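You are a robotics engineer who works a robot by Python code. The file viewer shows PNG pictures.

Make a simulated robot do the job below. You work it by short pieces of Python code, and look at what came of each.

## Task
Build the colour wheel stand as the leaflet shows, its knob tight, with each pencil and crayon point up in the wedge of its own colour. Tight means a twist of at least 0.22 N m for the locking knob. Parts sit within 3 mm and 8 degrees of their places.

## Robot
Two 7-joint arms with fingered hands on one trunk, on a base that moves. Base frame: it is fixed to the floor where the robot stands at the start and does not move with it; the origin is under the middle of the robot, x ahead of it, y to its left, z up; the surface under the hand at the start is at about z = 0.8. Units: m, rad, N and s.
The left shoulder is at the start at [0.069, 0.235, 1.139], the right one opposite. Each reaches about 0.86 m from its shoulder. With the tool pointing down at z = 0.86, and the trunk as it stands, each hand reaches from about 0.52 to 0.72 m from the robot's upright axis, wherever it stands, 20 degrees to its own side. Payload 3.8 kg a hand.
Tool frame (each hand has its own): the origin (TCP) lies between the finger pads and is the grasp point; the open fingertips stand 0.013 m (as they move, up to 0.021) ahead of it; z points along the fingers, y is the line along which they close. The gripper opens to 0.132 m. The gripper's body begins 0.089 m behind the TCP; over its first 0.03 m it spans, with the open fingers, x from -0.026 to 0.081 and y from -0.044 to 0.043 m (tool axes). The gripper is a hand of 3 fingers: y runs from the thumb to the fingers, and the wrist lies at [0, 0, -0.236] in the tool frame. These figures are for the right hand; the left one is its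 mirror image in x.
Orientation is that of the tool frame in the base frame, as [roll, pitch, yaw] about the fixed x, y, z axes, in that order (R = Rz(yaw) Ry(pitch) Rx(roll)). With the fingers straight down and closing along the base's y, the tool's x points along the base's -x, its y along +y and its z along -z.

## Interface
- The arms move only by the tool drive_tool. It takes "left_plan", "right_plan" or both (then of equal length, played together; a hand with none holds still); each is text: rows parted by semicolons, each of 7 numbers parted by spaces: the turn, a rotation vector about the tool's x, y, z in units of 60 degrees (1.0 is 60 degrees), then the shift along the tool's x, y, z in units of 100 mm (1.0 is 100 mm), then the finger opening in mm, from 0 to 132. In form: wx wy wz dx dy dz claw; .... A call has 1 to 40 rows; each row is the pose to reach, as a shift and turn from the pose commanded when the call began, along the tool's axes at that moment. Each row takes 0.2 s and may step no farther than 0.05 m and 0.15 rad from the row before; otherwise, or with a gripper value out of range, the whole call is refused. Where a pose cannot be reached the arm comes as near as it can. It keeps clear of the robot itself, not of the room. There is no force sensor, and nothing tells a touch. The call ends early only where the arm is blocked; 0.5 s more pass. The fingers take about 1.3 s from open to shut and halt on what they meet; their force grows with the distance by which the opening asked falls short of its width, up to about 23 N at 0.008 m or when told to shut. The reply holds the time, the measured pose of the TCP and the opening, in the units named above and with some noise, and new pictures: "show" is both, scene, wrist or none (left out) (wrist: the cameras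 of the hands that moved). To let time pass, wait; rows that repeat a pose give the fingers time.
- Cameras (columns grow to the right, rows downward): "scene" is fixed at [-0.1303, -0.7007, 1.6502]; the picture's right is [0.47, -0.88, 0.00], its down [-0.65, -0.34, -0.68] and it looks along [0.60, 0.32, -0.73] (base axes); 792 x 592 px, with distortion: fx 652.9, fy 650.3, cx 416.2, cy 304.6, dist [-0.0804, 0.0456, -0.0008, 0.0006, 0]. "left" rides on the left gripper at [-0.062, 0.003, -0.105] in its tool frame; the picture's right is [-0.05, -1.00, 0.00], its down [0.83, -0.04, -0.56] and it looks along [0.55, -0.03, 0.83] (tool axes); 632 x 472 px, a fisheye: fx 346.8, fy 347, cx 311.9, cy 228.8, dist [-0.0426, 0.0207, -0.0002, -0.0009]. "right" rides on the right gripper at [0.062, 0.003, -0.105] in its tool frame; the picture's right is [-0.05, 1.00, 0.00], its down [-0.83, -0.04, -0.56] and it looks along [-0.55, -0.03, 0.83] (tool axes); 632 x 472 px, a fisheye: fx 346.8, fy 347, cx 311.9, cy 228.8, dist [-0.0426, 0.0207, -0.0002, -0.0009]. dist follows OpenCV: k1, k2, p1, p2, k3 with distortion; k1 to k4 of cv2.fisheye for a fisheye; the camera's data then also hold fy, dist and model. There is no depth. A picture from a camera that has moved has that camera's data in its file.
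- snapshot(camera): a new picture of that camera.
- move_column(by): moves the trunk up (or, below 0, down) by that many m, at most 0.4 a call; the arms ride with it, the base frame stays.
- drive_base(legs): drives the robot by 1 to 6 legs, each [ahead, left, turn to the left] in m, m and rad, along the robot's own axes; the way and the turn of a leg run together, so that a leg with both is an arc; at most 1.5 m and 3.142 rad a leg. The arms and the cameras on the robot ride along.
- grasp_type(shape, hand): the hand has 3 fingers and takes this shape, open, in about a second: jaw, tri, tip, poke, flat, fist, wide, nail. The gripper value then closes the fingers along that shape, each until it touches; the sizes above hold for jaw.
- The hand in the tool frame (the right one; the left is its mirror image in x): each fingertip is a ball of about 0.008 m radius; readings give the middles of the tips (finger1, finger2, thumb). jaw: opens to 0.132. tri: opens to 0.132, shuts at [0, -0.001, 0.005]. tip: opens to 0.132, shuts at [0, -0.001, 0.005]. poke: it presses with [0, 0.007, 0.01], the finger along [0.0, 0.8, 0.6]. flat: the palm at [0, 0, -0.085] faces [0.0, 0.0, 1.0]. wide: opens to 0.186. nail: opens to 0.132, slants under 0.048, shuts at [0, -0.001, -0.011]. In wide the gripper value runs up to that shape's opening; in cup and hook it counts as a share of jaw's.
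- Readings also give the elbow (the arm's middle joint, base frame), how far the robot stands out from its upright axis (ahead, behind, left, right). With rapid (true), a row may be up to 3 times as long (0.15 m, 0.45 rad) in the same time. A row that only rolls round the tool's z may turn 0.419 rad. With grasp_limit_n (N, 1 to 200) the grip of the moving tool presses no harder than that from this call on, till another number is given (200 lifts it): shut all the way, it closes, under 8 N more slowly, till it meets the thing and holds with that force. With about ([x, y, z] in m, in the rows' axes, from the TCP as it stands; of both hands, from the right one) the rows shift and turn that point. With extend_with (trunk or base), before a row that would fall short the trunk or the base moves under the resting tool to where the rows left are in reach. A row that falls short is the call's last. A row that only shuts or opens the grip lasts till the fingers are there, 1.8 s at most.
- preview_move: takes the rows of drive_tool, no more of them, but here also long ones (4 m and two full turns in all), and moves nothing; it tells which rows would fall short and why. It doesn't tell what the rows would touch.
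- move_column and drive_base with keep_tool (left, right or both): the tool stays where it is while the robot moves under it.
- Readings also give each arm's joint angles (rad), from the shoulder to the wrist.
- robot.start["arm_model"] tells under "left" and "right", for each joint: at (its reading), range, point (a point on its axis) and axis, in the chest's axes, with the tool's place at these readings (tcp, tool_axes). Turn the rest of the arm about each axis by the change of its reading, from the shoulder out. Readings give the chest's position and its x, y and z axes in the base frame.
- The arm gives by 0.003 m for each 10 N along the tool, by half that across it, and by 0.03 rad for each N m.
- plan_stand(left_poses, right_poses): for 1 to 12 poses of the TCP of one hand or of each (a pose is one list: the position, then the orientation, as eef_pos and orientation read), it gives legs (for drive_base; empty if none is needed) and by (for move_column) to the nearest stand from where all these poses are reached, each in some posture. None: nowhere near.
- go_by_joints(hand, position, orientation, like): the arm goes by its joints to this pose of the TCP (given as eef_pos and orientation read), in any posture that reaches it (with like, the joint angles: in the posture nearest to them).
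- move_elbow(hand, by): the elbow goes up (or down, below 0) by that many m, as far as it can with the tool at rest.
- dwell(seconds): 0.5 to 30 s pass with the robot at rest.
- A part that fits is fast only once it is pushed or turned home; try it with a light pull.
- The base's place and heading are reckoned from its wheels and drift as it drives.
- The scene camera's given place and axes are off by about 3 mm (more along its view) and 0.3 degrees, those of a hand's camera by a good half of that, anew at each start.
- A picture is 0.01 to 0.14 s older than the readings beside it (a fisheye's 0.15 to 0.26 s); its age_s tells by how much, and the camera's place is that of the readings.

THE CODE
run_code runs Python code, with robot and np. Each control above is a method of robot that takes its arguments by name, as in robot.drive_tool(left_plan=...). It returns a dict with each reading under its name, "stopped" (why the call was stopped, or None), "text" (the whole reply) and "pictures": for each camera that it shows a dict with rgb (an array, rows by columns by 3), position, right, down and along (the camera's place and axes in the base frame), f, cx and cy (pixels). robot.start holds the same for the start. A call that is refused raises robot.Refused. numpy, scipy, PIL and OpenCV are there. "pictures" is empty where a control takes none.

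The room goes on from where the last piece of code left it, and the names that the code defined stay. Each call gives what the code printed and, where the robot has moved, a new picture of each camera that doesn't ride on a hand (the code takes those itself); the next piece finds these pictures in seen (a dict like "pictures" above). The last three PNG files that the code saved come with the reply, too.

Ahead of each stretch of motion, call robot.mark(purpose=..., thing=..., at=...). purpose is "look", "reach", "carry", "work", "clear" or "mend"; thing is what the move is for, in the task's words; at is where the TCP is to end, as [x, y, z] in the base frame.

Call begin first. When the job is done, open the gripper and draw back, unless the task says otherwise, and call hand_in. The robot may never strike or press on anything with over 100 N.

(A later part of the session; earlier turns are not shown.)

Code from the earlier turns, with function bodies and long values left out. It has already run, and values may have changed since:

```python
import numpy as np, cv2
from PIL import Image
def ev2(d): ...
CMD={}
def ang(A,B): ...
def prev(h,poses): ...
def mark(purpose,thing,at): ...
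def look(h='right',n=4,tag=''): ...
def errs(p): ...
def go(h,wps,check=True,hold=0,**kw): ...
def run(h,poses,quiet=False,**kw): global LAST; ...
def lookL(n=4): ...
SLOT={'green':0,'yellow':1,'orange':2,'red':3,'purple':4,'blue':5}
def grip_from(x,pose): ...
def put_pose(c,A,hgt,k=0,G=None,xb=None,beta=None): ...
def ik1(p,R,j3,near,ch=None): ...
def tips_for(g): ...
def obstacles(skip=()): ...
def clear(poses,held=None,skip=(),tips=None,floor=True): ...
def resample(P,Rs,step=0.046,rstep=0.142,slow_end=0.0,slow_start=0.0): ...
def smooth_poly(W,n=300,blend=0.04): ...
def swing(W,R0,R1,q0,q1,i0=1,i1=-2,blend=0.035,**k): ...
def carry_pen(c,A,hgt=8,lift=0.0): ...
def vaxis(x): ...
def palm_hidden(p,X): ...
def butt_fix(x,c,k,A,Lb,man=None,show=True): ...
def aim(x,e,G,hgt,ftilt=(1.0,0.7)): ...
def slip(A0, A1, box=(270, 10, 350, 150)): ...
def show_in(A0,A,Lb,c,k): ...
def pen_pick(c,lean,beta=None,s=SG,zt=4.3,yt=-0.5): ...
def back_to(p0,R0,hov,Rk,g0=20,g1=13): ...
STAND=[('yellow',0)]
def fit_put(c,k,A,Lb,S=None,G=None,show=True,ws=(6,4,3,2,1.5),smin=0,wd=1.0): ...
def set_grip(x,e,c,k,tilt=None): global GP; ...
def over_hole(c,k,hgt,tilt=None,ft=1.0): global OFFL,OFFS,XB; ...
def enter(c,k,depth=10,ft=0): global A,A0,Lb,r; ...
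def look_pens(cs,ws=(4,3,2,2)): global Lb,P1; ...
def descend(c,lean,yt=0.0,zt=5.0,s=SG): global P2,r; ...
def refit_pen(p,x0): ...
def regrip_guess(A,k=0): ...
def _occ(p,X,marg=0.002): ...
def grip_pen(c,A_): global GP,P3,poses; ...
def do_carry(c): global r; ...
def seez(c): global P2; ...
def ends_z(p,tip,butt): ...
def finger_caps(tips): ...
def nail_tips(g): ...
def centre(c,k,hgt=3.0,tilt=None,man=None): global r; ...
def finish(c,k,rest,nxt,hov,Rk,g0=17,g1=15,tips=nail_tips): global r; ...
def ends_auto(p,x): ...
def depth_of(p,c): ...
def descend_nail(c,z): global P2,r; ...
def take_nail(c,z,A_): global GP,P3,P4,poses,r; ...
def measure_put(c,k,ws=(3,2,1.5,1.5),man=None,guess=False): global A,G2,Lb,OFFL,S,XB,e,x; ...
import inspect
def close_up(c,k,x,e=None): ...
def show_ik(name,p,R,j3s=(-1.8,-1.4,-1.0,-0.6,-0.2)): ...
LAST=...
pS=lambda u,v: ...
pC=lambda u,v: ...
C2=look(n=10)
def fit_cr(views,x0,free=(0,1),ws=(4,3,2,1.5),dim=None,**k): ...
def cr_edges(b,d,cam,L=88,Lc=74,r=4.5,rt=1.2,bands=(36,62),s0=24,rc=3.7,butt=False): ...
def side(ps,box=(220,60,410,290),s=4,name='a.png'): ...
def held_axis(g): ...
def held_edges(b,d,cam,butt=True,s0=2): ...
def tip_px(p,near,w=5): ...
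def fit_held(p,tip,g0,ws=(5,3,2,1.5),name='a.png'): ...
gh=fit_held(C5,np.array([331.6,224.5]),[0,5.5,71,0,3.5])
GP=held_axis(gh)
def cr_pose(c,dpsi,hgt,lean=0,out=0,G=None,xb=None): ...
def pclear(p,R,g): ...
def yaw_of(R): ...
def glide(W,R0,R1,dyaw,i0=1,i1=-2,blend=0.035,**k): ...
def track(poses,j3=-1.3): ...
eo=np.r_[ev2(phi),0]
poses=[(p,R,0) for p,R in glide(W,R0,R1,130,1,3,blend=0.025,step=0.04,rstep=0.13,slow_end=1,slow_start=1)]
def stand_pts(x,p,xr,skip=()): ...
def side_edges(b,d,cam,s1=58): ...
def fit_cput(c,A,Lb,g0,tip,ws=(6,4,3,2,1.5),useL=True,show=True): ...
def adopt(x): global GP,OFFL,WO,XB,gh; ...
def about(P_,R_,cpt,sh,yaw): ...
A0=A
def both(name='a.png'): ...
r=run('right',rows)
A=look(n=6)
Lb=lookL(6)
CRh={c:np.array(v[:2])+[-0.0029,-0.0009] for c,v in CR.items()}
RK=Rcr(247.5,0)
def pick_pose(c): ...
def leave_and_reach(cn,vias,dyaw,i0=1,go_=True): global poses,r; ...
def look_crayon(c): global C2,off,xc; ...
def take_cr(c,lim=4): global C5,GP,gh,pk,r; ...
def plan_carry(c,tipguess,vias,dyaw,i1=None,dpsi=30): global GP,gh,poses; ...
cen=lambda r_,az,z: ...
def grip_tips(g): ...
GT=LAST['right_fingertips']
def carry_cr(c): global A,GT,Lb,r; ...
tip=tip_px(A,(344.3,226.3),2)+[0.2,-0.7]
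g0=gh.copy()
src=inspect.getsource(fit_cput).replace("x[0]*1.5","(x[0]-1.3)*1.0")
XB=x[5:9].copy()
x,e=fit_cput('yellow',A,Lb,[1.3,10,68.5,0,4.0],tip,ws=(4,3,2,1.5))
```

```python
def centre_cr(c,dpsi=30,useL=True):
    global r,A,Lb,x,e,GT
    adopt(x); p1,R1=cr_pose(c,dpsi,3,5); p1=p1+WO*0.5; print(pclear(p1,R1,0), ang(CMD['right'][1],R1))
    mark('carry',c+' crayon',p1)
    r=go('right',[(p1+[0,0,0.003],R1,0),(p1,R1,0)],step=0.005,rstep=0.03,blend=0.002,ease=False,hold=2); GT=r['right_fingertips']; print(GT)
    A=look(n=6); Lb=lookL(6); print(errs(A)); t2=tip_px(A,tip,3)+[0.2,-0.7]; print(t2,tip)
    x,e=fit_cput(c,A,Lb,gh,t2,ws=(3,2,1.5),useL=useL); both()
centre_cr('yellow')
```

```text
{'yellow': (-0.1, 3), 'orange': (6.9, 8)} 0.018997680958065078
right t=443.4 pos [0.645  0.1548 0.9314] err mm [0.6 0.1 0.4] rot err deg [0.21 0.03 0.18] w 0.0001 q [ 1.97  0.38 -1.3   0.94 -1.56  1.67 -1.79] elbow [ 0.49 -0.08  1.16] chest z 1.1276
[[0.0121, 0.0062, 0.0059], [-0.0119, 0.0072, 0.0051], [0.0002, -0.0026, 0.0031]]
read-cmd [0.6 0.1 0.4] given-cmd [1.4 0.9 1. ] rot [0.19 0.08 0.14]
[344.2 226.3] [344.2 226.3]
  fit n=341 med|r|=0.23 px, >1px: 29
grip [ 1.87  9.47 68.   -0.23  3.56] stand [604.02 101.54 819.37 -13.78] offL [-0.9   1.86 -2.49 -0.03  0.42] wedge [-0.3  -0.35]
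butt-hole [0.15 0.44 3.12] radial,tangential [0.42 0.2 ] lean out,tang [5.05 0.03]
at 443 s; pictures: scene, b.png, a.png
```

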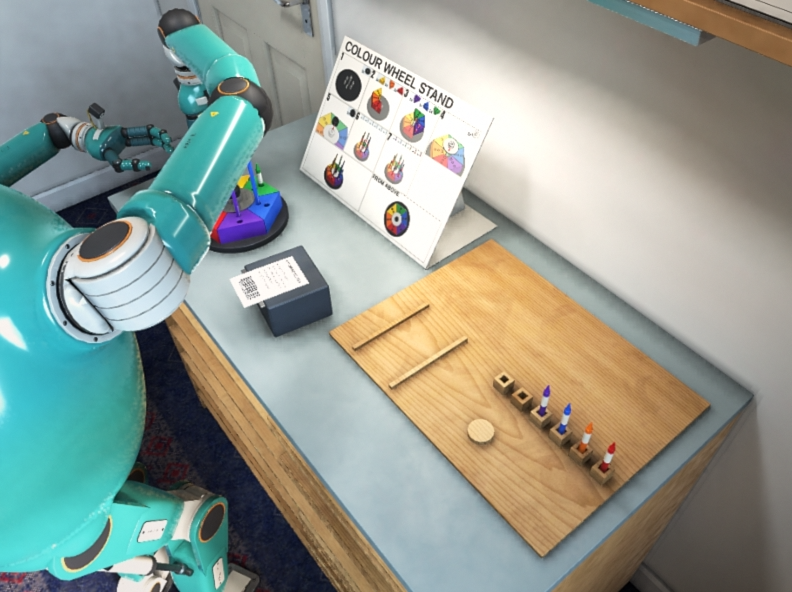

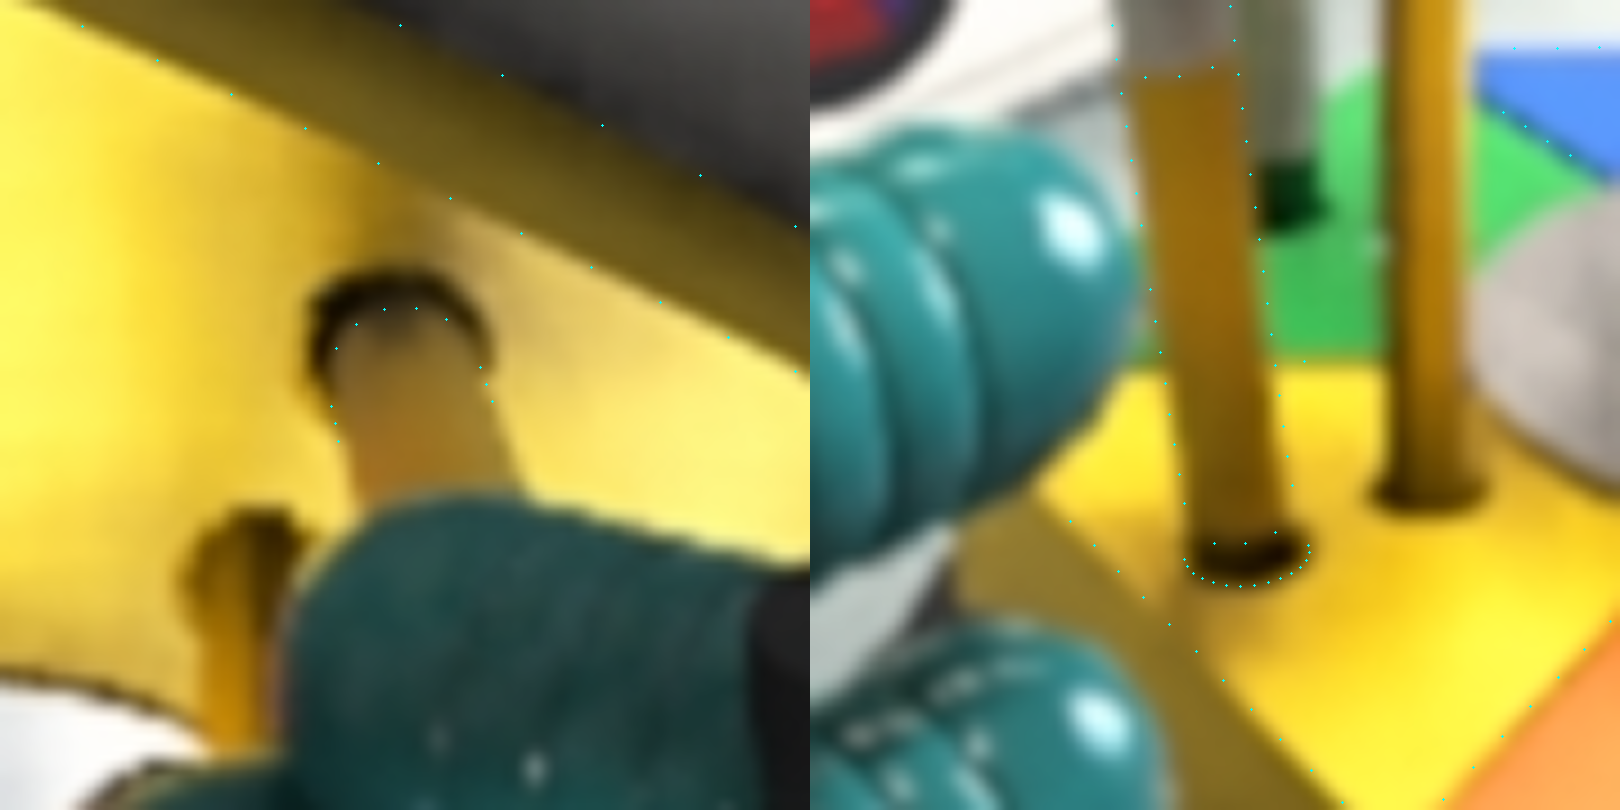

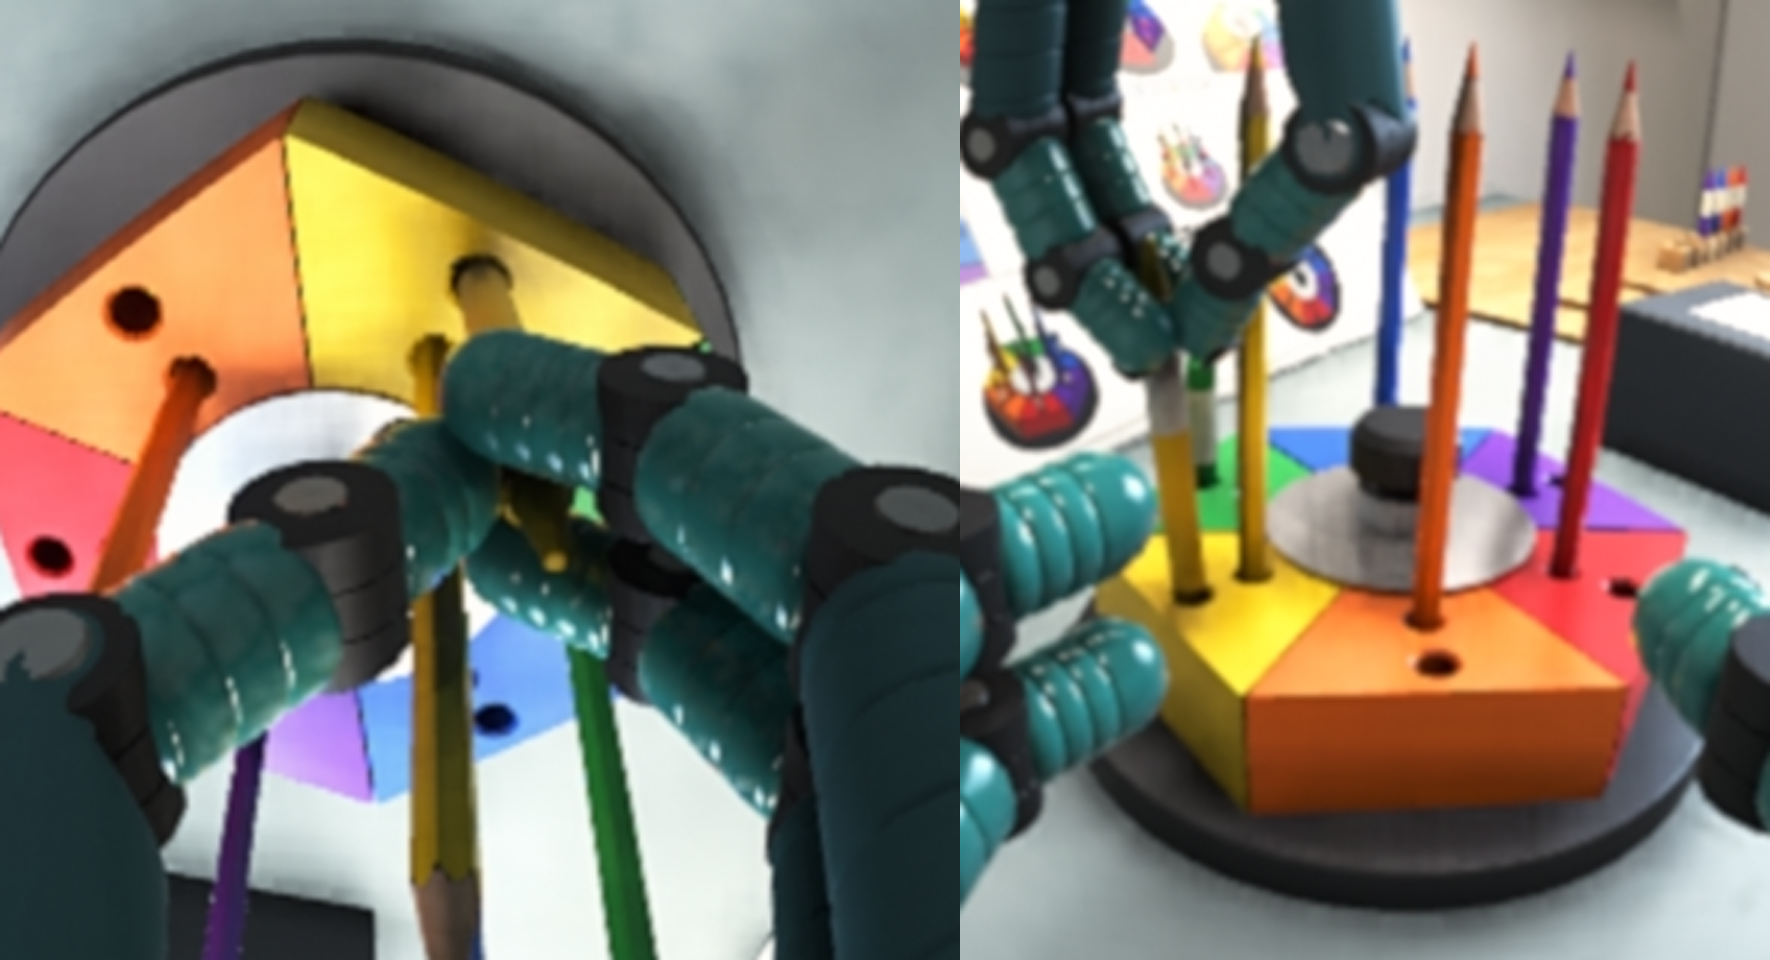

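```python
def insert_cr(c,yaw=2):
    global r,A,Lb,eo,A0
    adopt(x); P_,R_,_=CMD['right']; cpt=P_+R_@np.array([gh[0],gh[1],4.5])/1000; eo=np.r_[ev2(XB[3]+60*SLOT[c]),0]; co=np.r_[-e[:2],0]/1000; h0=e[2]
    rows=[about(P_,R_,cpt,co+eo*ro/1000-[0,0,dz/1000],yw*yaw) for dz,ro,yw in ((max(h0-1.5,0.5),0,0),(h0+0.5,0,0),(h0+3,-0.1,0.2),(h0+7,-0.4,0.5),(h0+11,-0.8,0.8),(h0+13.5,-1,1),(h0+14,-1,1))]
    print(pclear(*rows[-1])); A0=A
    mark('carry',c+' crayon',rows[-1][0]); r=run('right',rows+rows[-1:]); print(r['right_fingertips'])
    A=look(n=4); Lb=lookL(4); print(tip_px(A,tip,6),tip); both()
def release_cr(c,yaw=-3,g1=24):
    global r,A,Lb
    P_,R_,_=CMD['right']; cpt=P_+R_@np.array([gh[0],gh[1],4.5])/1000
    rows=[about(P_,R_,cpt,eo*ro/1000,yw*yaw)[:2]+(g,) for ro,yw,g in ((0,0,7),(0.3,0.4,14),(0.6,0.8,20),(0.8,1,g1),(0.8,1,g1))]
    print(pclear(*rows[-1]))
    mark('clear',c+' crayon',rows[-1][0]); r=run('right',rows); print(r['right_fingertips'])
    A=look(n=4); Lb=lookL(4); both('c.png')
insert_cr('yellow',1)
```

```text
{'yellow': (-1.0, 3), 'orange': (2.7, 8)}
right t=445.4 pos [0.6446 0.1539 0.9132] err mm [ 1.1  0.5 -0.7] rot err deg [ 0.2  -0.03 -0.3 ] w 0.0001 q [ 1.94  0.38 -1.31  0.97 -1.57  1.64 -1.79] elbow [ 0.49 -0.09  1.15] chest z 1.1276
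[[0.0121, 0.0052, 0.0036], [-0.0123, 0.0065, 0.0043], [-0.0001, -0.0019, 0.0023]]
[338. 232.] [344.2 226.3]
at 445 s; pictures: scene, a.png
```

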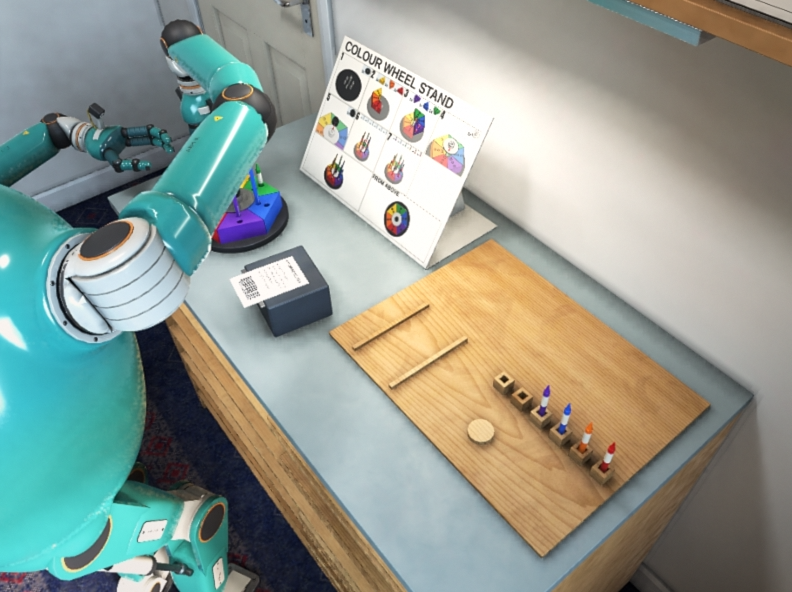

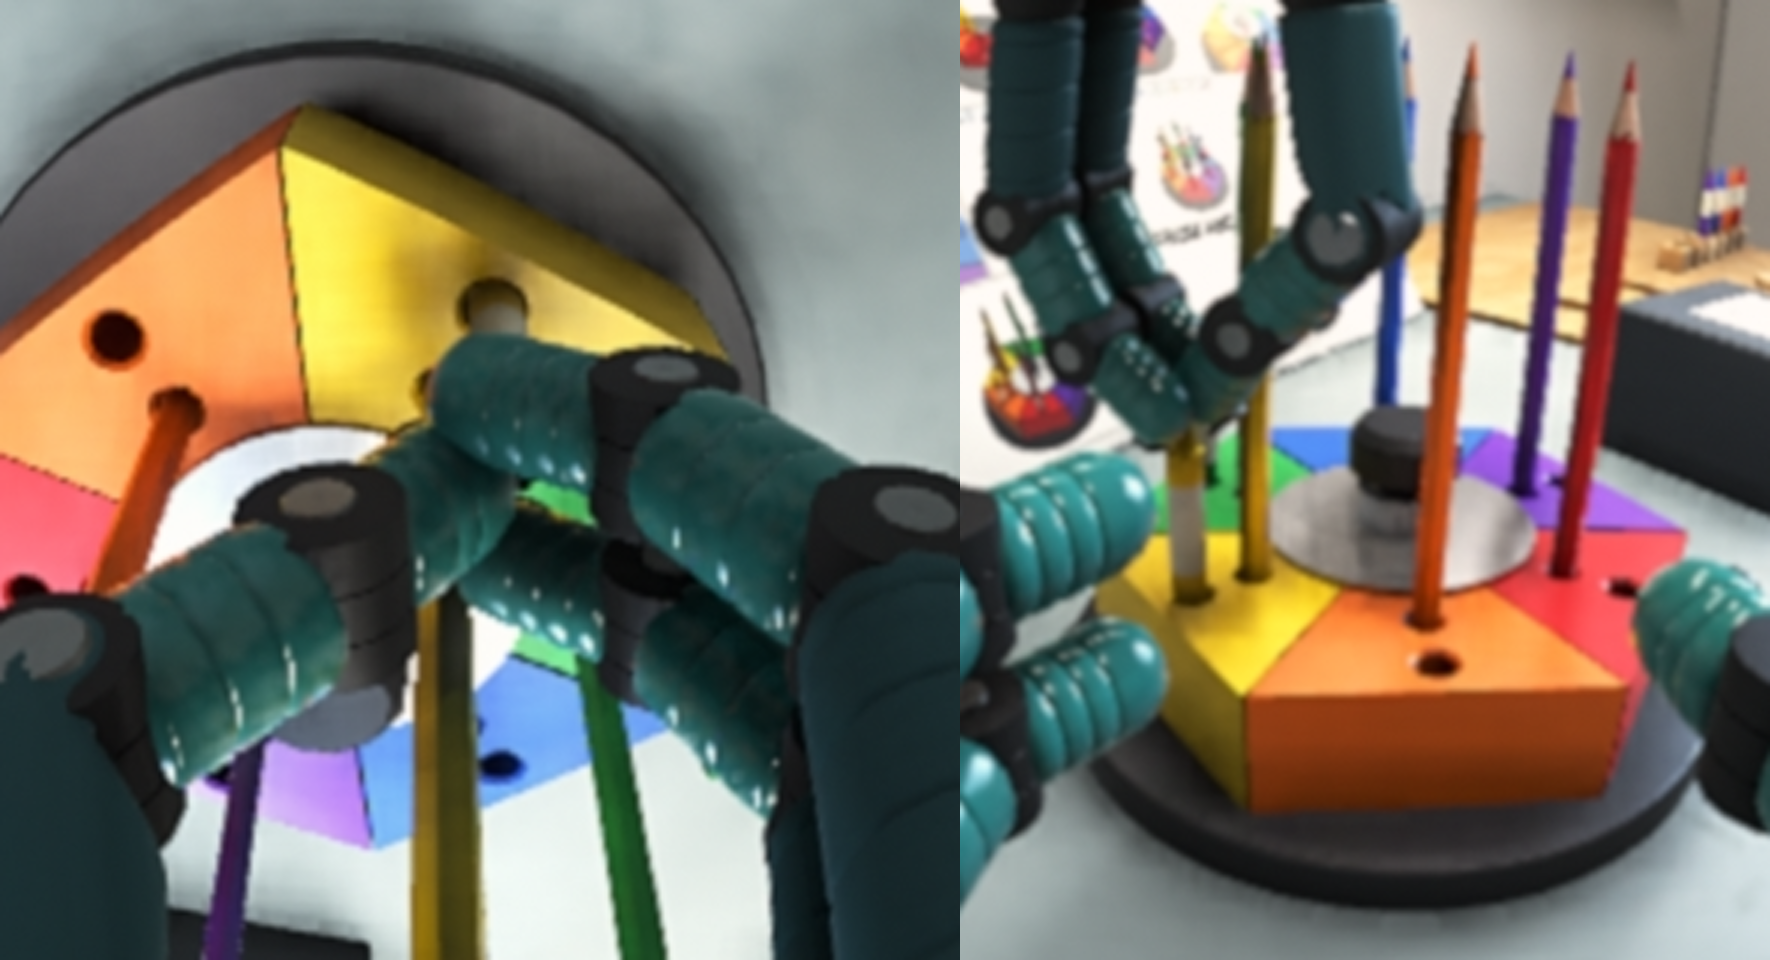

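```python
STAND.append(('yellow',1)); XB=np.array([605.0,100.8,818.8,-13.4]); ZG=0.8808
P_,R_,_=CMD['right']; mark('clear','yellow crayon',P_+eo*0.001)
r=run('right',[(P_+eo*ro/1000,R_,g) for ro,g in ((0.4,10),(1,20))],quiet=True); print(pclear(*CMD['right']))
leave_and_reach('purple',lambda p,ex:[p+ex*0.006+eo*0.008+[0,0,0.03],np.r_[(p+ex*0.006+eo*0.008)[:2],1.022],cen(0.082,0,1.025),cen(0.12,-50,1.015)],-190,i0=2,go_=False)
```

```text
{'yellow': (9.1, 3), 'orange': (3.8, 8)}
{'yellow0': (11, 0, 3), 'orange0': (7, 0, 8), 'green0': (20, 6, 6), 'yellow1': (7, 0, 3), 'cr_blue': (19, 31, 0)}
j range [ 0.78  0.34 -1.3   0.75 -1.57  0.99 -1.9 ] [ 2.13  2.21 -1.3   1.87 -0.77  1.79  0.22] largest step 0.46
33 rows: every row is in reach
at 447 s; pictures: scene
```

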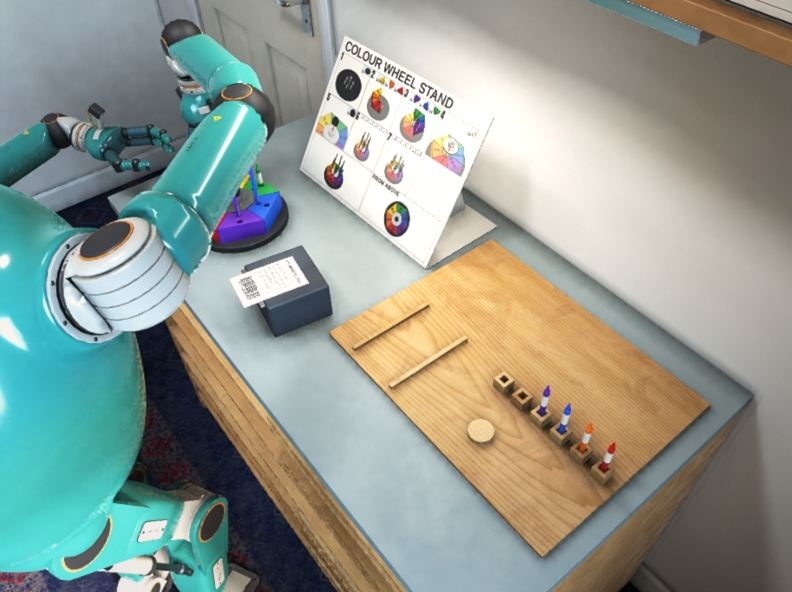

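```python
A=look(n=4); Lb=lookL(4); both('c.png')
YC=0.0035
def pick_pose(c): return np.r_[CRh[c],ZG]-RK@np.array([0.0015,YC-0.0006,0])
if leave_and_reach('purple',lambda p,ex:[p+ex*0.006+eo*0.008+[0,0,0.03],np.r_[(p+ex*0.006+eo*0.008)[:2],1.022],cen(0.082,0,1.025),cen(0.12,-50,1.015)],-190,i0=2): look_crayon('purple')
```

```text
{'yellow0': (11, 0, 3), 'orange0': (7, 0, 8), 'green0': (20, 6, 6), 'yellow1': (7, 0, 3), 'cr_blue': (21, 31, 0)}
j range [ 0.78  0.34 -1.3   0.75 -1.57  0.99 -1.9 ] [ 2.13  2.22 -1.3   1.87 -0.77  1.79  0.23] largest step 0.46
33 rows: every row is in reach
right t=454.0 pos [ 0.4387 -0.6102  0.8792] err mm [ 1.8  1.  -1.6] rot err deg [ 0.18  0.27 -0.2 ] w 0.0273 q [ 1.49  2.13 -1.8   1.41 -1.04  1.11 -0.03] elbow [ 0.2  -0.48  1.24] chest z 1.1278
read-cmd [ 1.8  1.  -1.6] given-cmd [-0.   1.2 -1.3] rot [ 0.13  0.03 -0.22] [[0.012, 0.0216, 0.0052], [-0.0125, 0.0222, 0.0045], [0.0004, -0.0228, 0.0036]]
  fit n=61 med|r|=0.45 px, >1px: 9
  fit n=61 med|r|=0.24 px, >1px: 7
[ 432.6 -610.   811.     0.     0.     4.6   76.5   42.9   67.5   90. ] in tool [0.54 4.45 0.8 ]
at 454 s; pictures: scene, c.png, a.png
```

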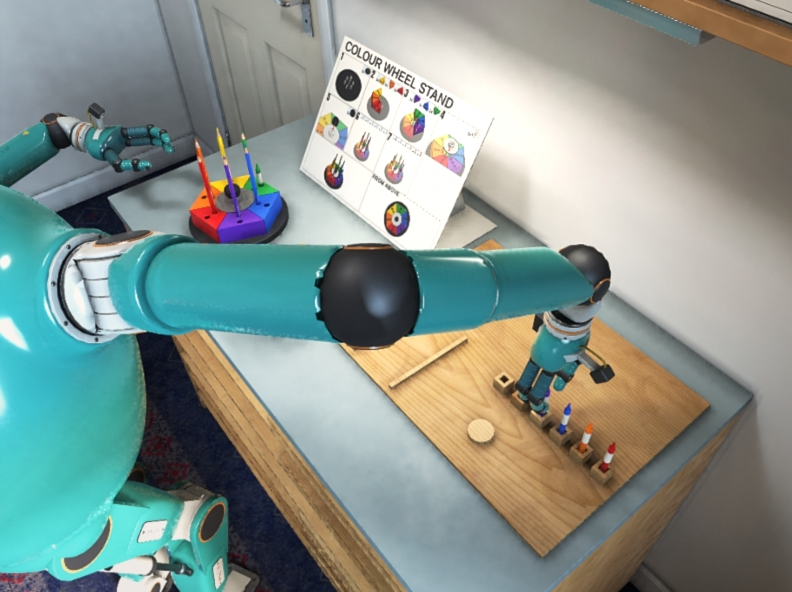

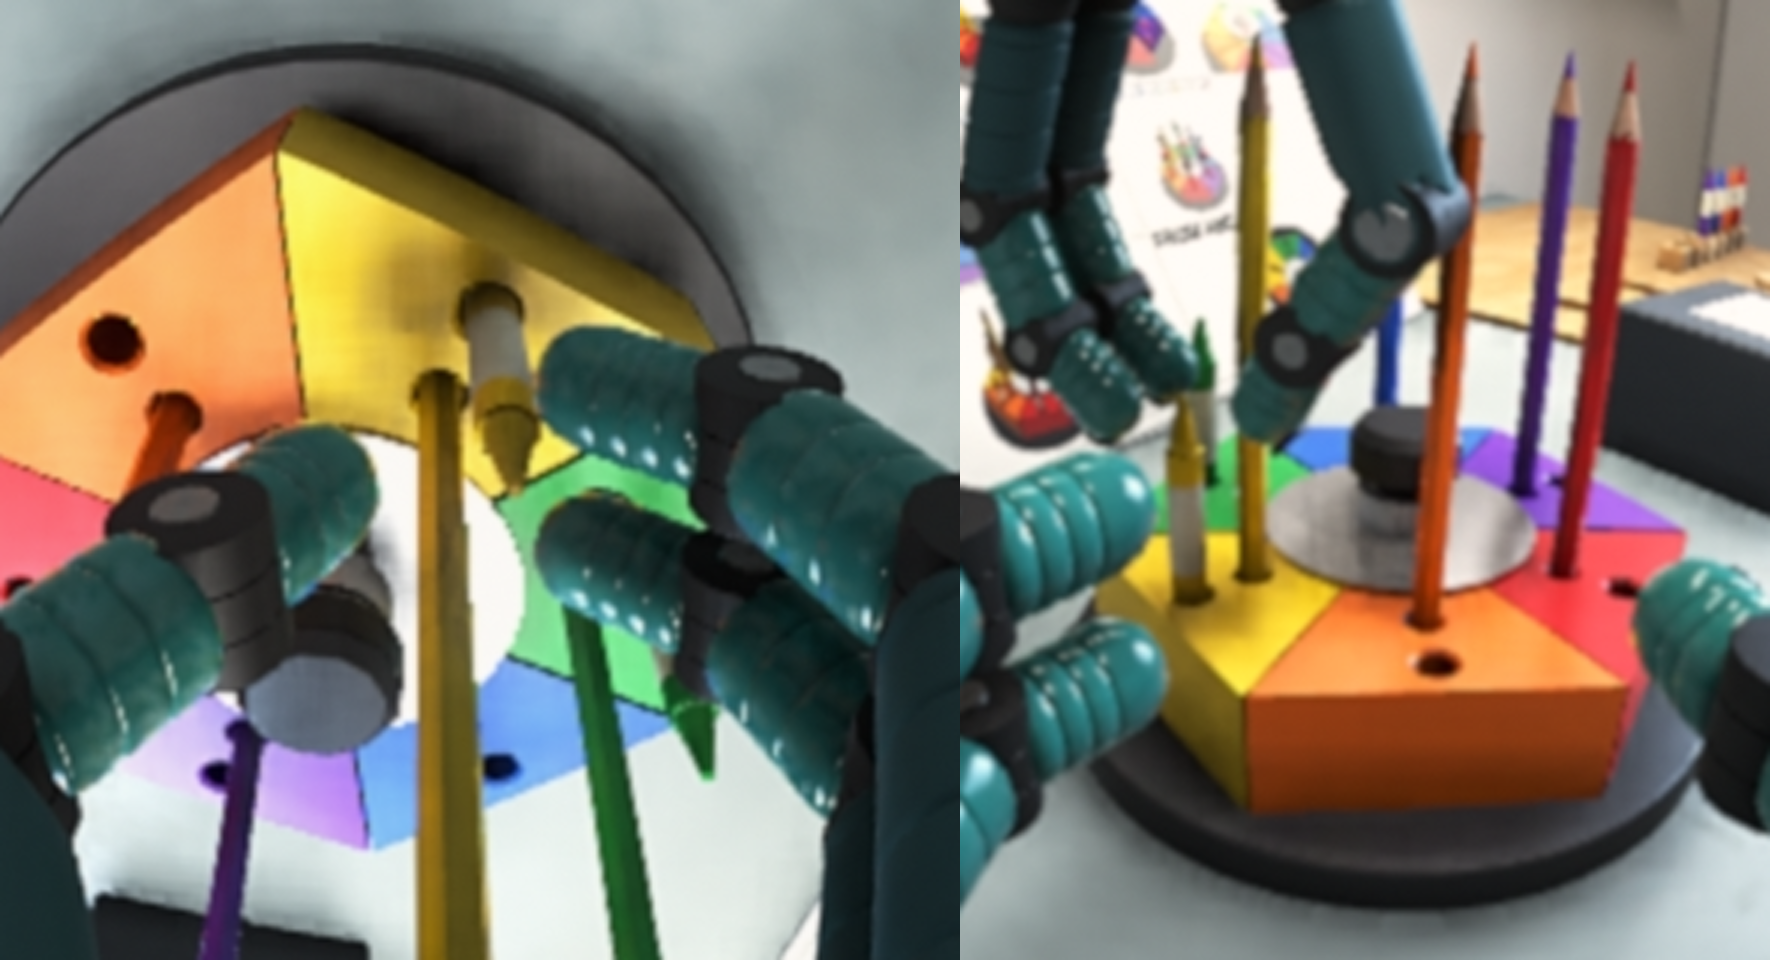

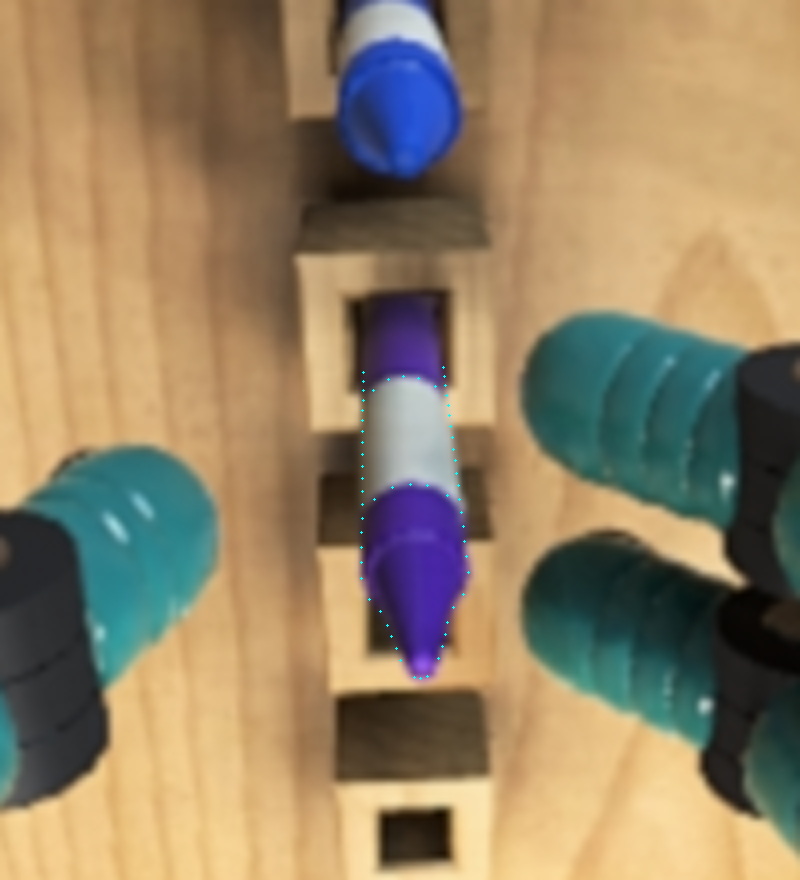

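```python
pk,R_,g=CMD['right']; mark('reach','purple crayon',pk)
r=run('right',[(pk,R_,0)],grasp_limit_n=1.5); print(r['right_fingertips']); C3=look(n=4); side([C2,C3])
```

```text
right t=455.7 pos [ 0.4386 -0.6102  0.8791] err mm [ 1.7  1.  -1.7] rot err deg [ 0.13  0.17 -0.14] w 0.0001 q [ 1.49  2.13 -1.8   1.41 -1.03  1.11 -0.03] elbow [ 0.2  -0.48  1.24] chest z 1.1278
[[0.0119, 0.0059, 0.0051], [-0.0116, 0.0054, 0.0055], [0.0009, -0.0099, 0.0042]]
at 456 s; pictures: scene, a.png
```

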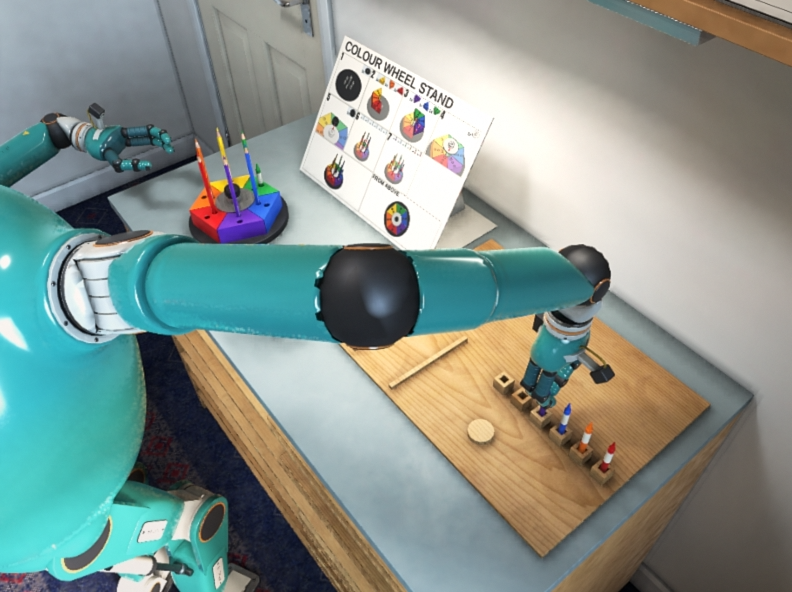

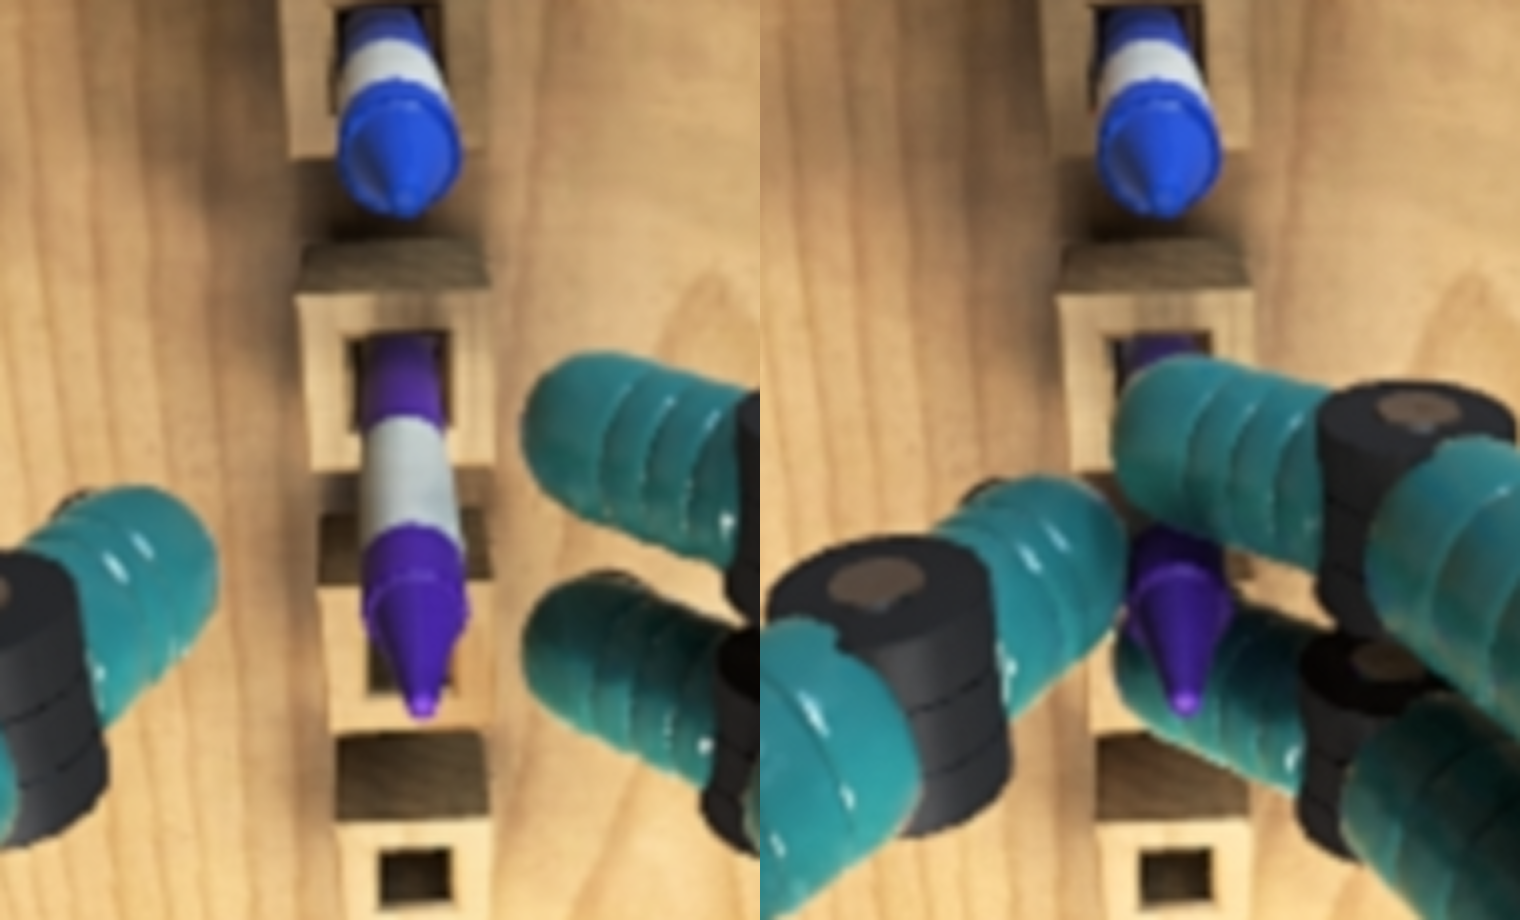

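```python
mark('carry','purple crayon',pk+[0,0,0.029])
r=run('right',[(pk+[0,0,h_/1000],R_,0) for h_ in (0.5,2,6,12,18,24,27.5,29,29)],grasp_limit_n=3); GT=r['right_fingertips']; print(GT)
C5=look(n=6); side([C3,C5])
```

```text
right t=457.6 pos [ 0.4375 -0.6118  0.909 ] err mm [ 0.6 -0.6 -0.8] rot err deg [ 0.15  0.22 -0.14] w 0.0001 q [ 1.5   2.17 -1.72  1.41 -1.06  1.2  -0.02] elbow [ 0.19 -0.48  1.24] chest z 1.1278
[[0.0116, 0.0044, 0.0043], [-0.0123, 0.0042, 0.0053], [0.0001, -0.0071, 0.005]]
at 458 s; pictures: scene, a.png
```

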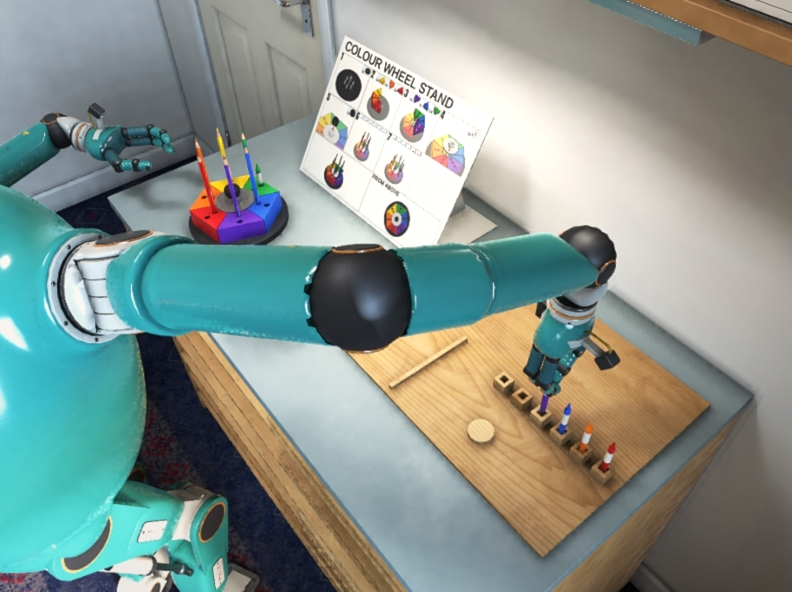

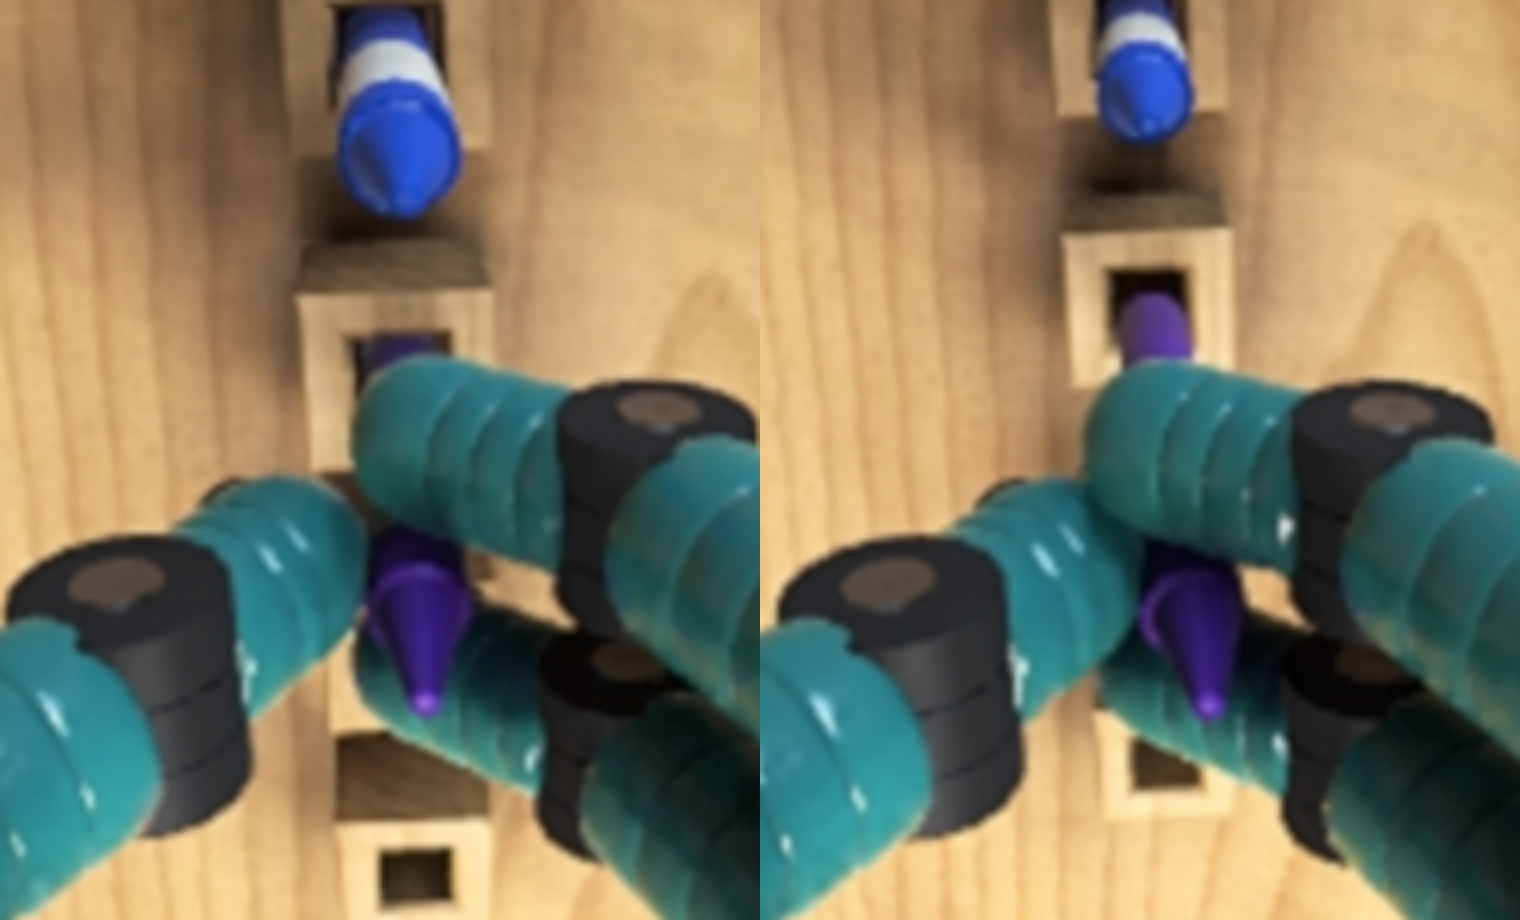

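```python
exec(inspect.getsource(fit_held).replace("g[0]*8","(g[0]-1.5)*8"))
def plan_carry(c,tipguess,vias,dyaw,i1=None,dpsi=30):
    global gh,GP,poses,tip
    tip=tip_px(C5,tipguess,2)+[0.2,-0.5]; print('tip',tip)
    gh=fit_held(C5,tip,[1.5,(tip[0]-331.6)*0.27+6,64,0,1.5+(tip[0]-331.6)*0.2],ws=(7,5,3,2,1.5),name='c.png'); print(gh.round(2))
    GP=held_axis(gh)
    p0,R0,_=CMD['right']; p1,R1=cr_pose(c,dpsi,9,5,4); e_=np.r_[ev2(XB[3]+60*SLOT[c]),0]; V_=vias(p1,e_)
    W=[p0,p0+[0,0,0.02],np.r_[p0[:2]*0.85+V_[0][:2]*0.15,0.975]]+V_+[p1]
    poses=[(p,R,0) for p,R in glide(W,R0,R1,dyaw,1,i1 or len(W)-2,blend=0.022,step=0.04,rstep=0.13,slow_end=1,slow_start=1)]
    cl=clear(poses,held=GP+(0.088,),tips=grip_tips,skip=[('src',c)]); print(cl); track(poses); print([pclear(p,R,0) for p,R,g in poses[-4:]])
    return prev('right',poses) and min(v[0] for v in cl.values())>=1
if plan_carry('purple',(332,235.5),lambda p1,e_:[np.array([0.50,-0.08,0.975]),p1+e_*0.03+[0,0,0.015]],10):
    carry_cr('purple')
```

```text
tip [332.2 235.5]
  fit n=21 med|r|=1.05 px, >1px: 11
[ 1.5   5.95 65.57 -3.14  2.21]
{'purple0': (3, 21, 3), 'blue0': (13, 21, 8), 'cr_blue': (21, 0, 0), 'printer': (27, 12, 13), 'stand': (10, 21, 13), 'board': (37, 0, 13)}
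j range [ 0.86  0.98 -1.3   1.41 -1.48  1.08 -0.13] [ 1.9   2.29 -1.3   2.28 -0.8   1.41  1.7 ] largest step 0.4
[{}, {}, {'purple': (8.0, 3)}, {'purple': (4.0, 3)}]
22 rows: every row is in reach
right t=462.5 pos [0.5595 0.0447 0.9343] err mm [ 0.9 -0.2  0.2] rot err deg [ 0.36  0.13 -0.05] w 0.0001 q [ 1.81  0.98 -1.23  1.87 -1.5   1.45  1.67] elbow [ 0.48 -0.28  1.16] chest z 1.1263
[[0.0116, 0.0044, 0.0043], [-0.0123, 0.0042, 0.0053], [0.0001, -0.0071, 0.005]]
read-cmd [ 0.9 -0.2  0.2] given-cmd [-2.3 -0.2 -1. ] rot [ 0.3   0.06 -0.08]
at 463 s; pictures: scene, c.png, a.png
```

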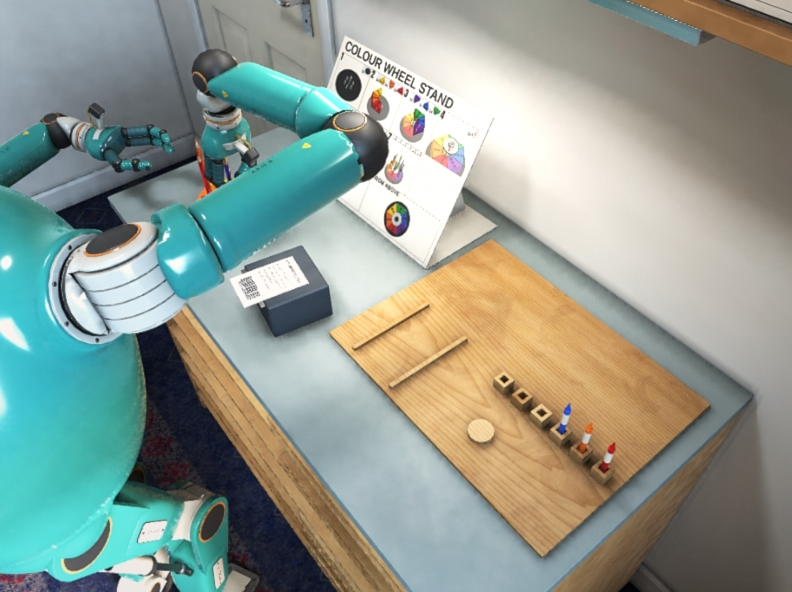

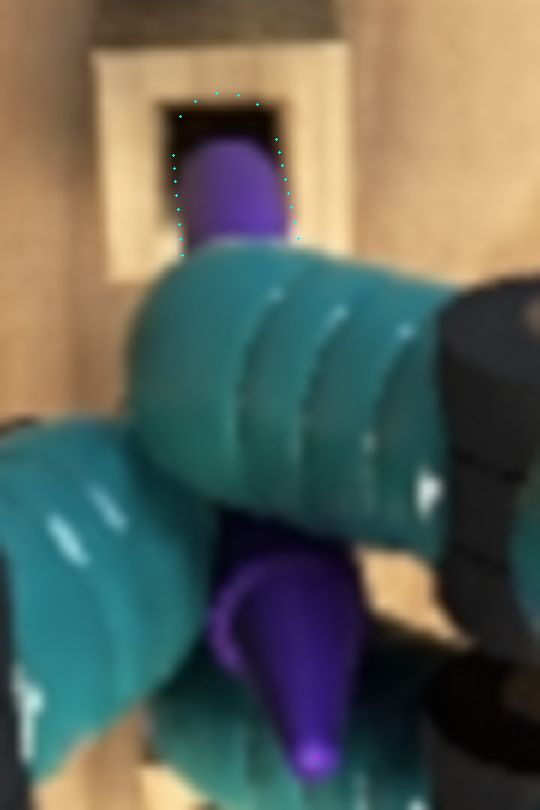

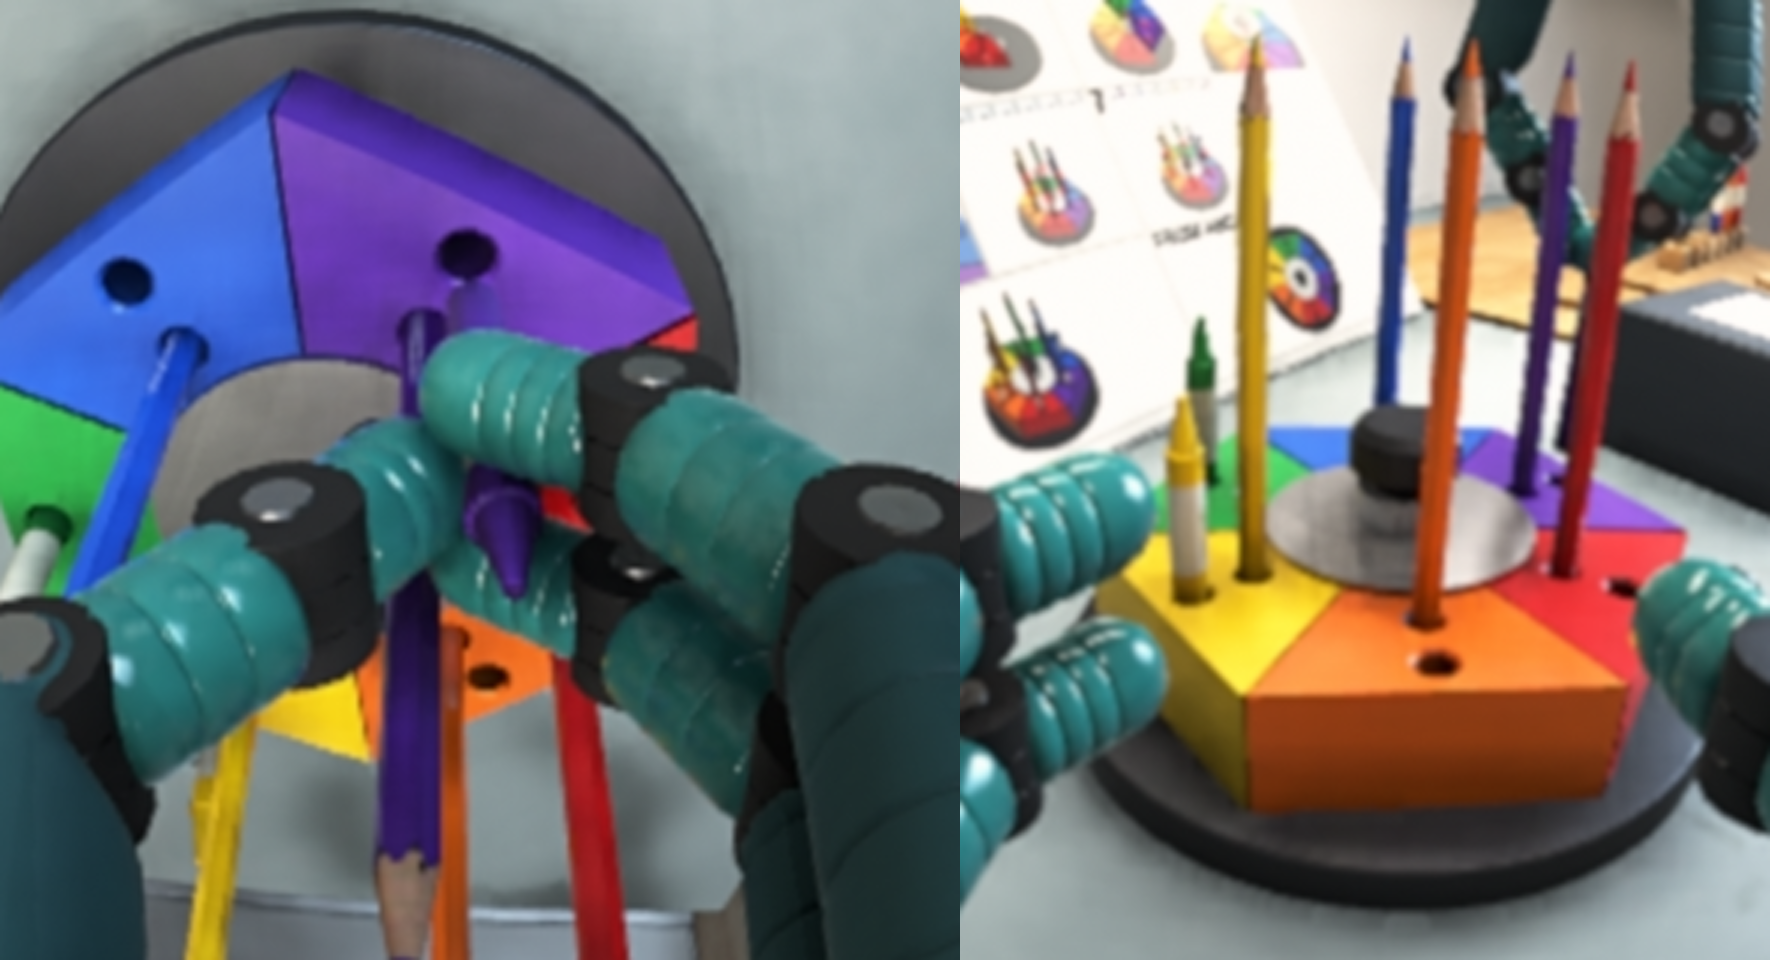

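```python
g0=fit_held(C5,tip,[1.5,5.9,63.5,0.5,2.0],ws=(2.5,2,1.5),name=None); print(g0.round(2))
tip=tip_px(A,(331.5,235.5),2)+[0.2,-0.5]; print(tip)
x,e=fit_cput('purple',A,Lb,g0,np.array([331.3,235.3]),ws=(5,4,3,2,1.5))
def enh(p,box,s):
    a=p['rgb'][box[1]:box[3],box[0]:box[2]].astype(float); lo,hi=np.percentile(a,2,axis=(0,1)),np.percentile(a,90,axis=(0,1))
    return cv2.resize(np.clip((a-lo)/(hi-lo)*255,0,255).astype(np.uint8),None,fx=s,fy=s,interpolation=2)
Image.fromarray(np.hstack([enh(A,(290,105,350,165),14),enh(Lb,(345,115,405,175),14)])).save('c.png')
```

```text
fit n=18 med|r|=0.17 px, >1px: 4
[ 1.5   5.88 63.57  0.32  2.01]
[330.2 233.5]
  fit n=294 med|r|=0.23 px, >1px: 32
grip [ 1.3   5.72 64.16  0.05  1.86] stand [602.83  97.48 818.15 -13.11] offL [ 0.63  5.8  -1.26 -0.12  0.1 ] wedge [-0.26  0.23]
butt-hole [ 0.07  4.01 11.43] radial,tangential [-2.97 -2.69] lean out,tang [7.58 1.86]
at 463 s; pictures: b.png, c.png
```

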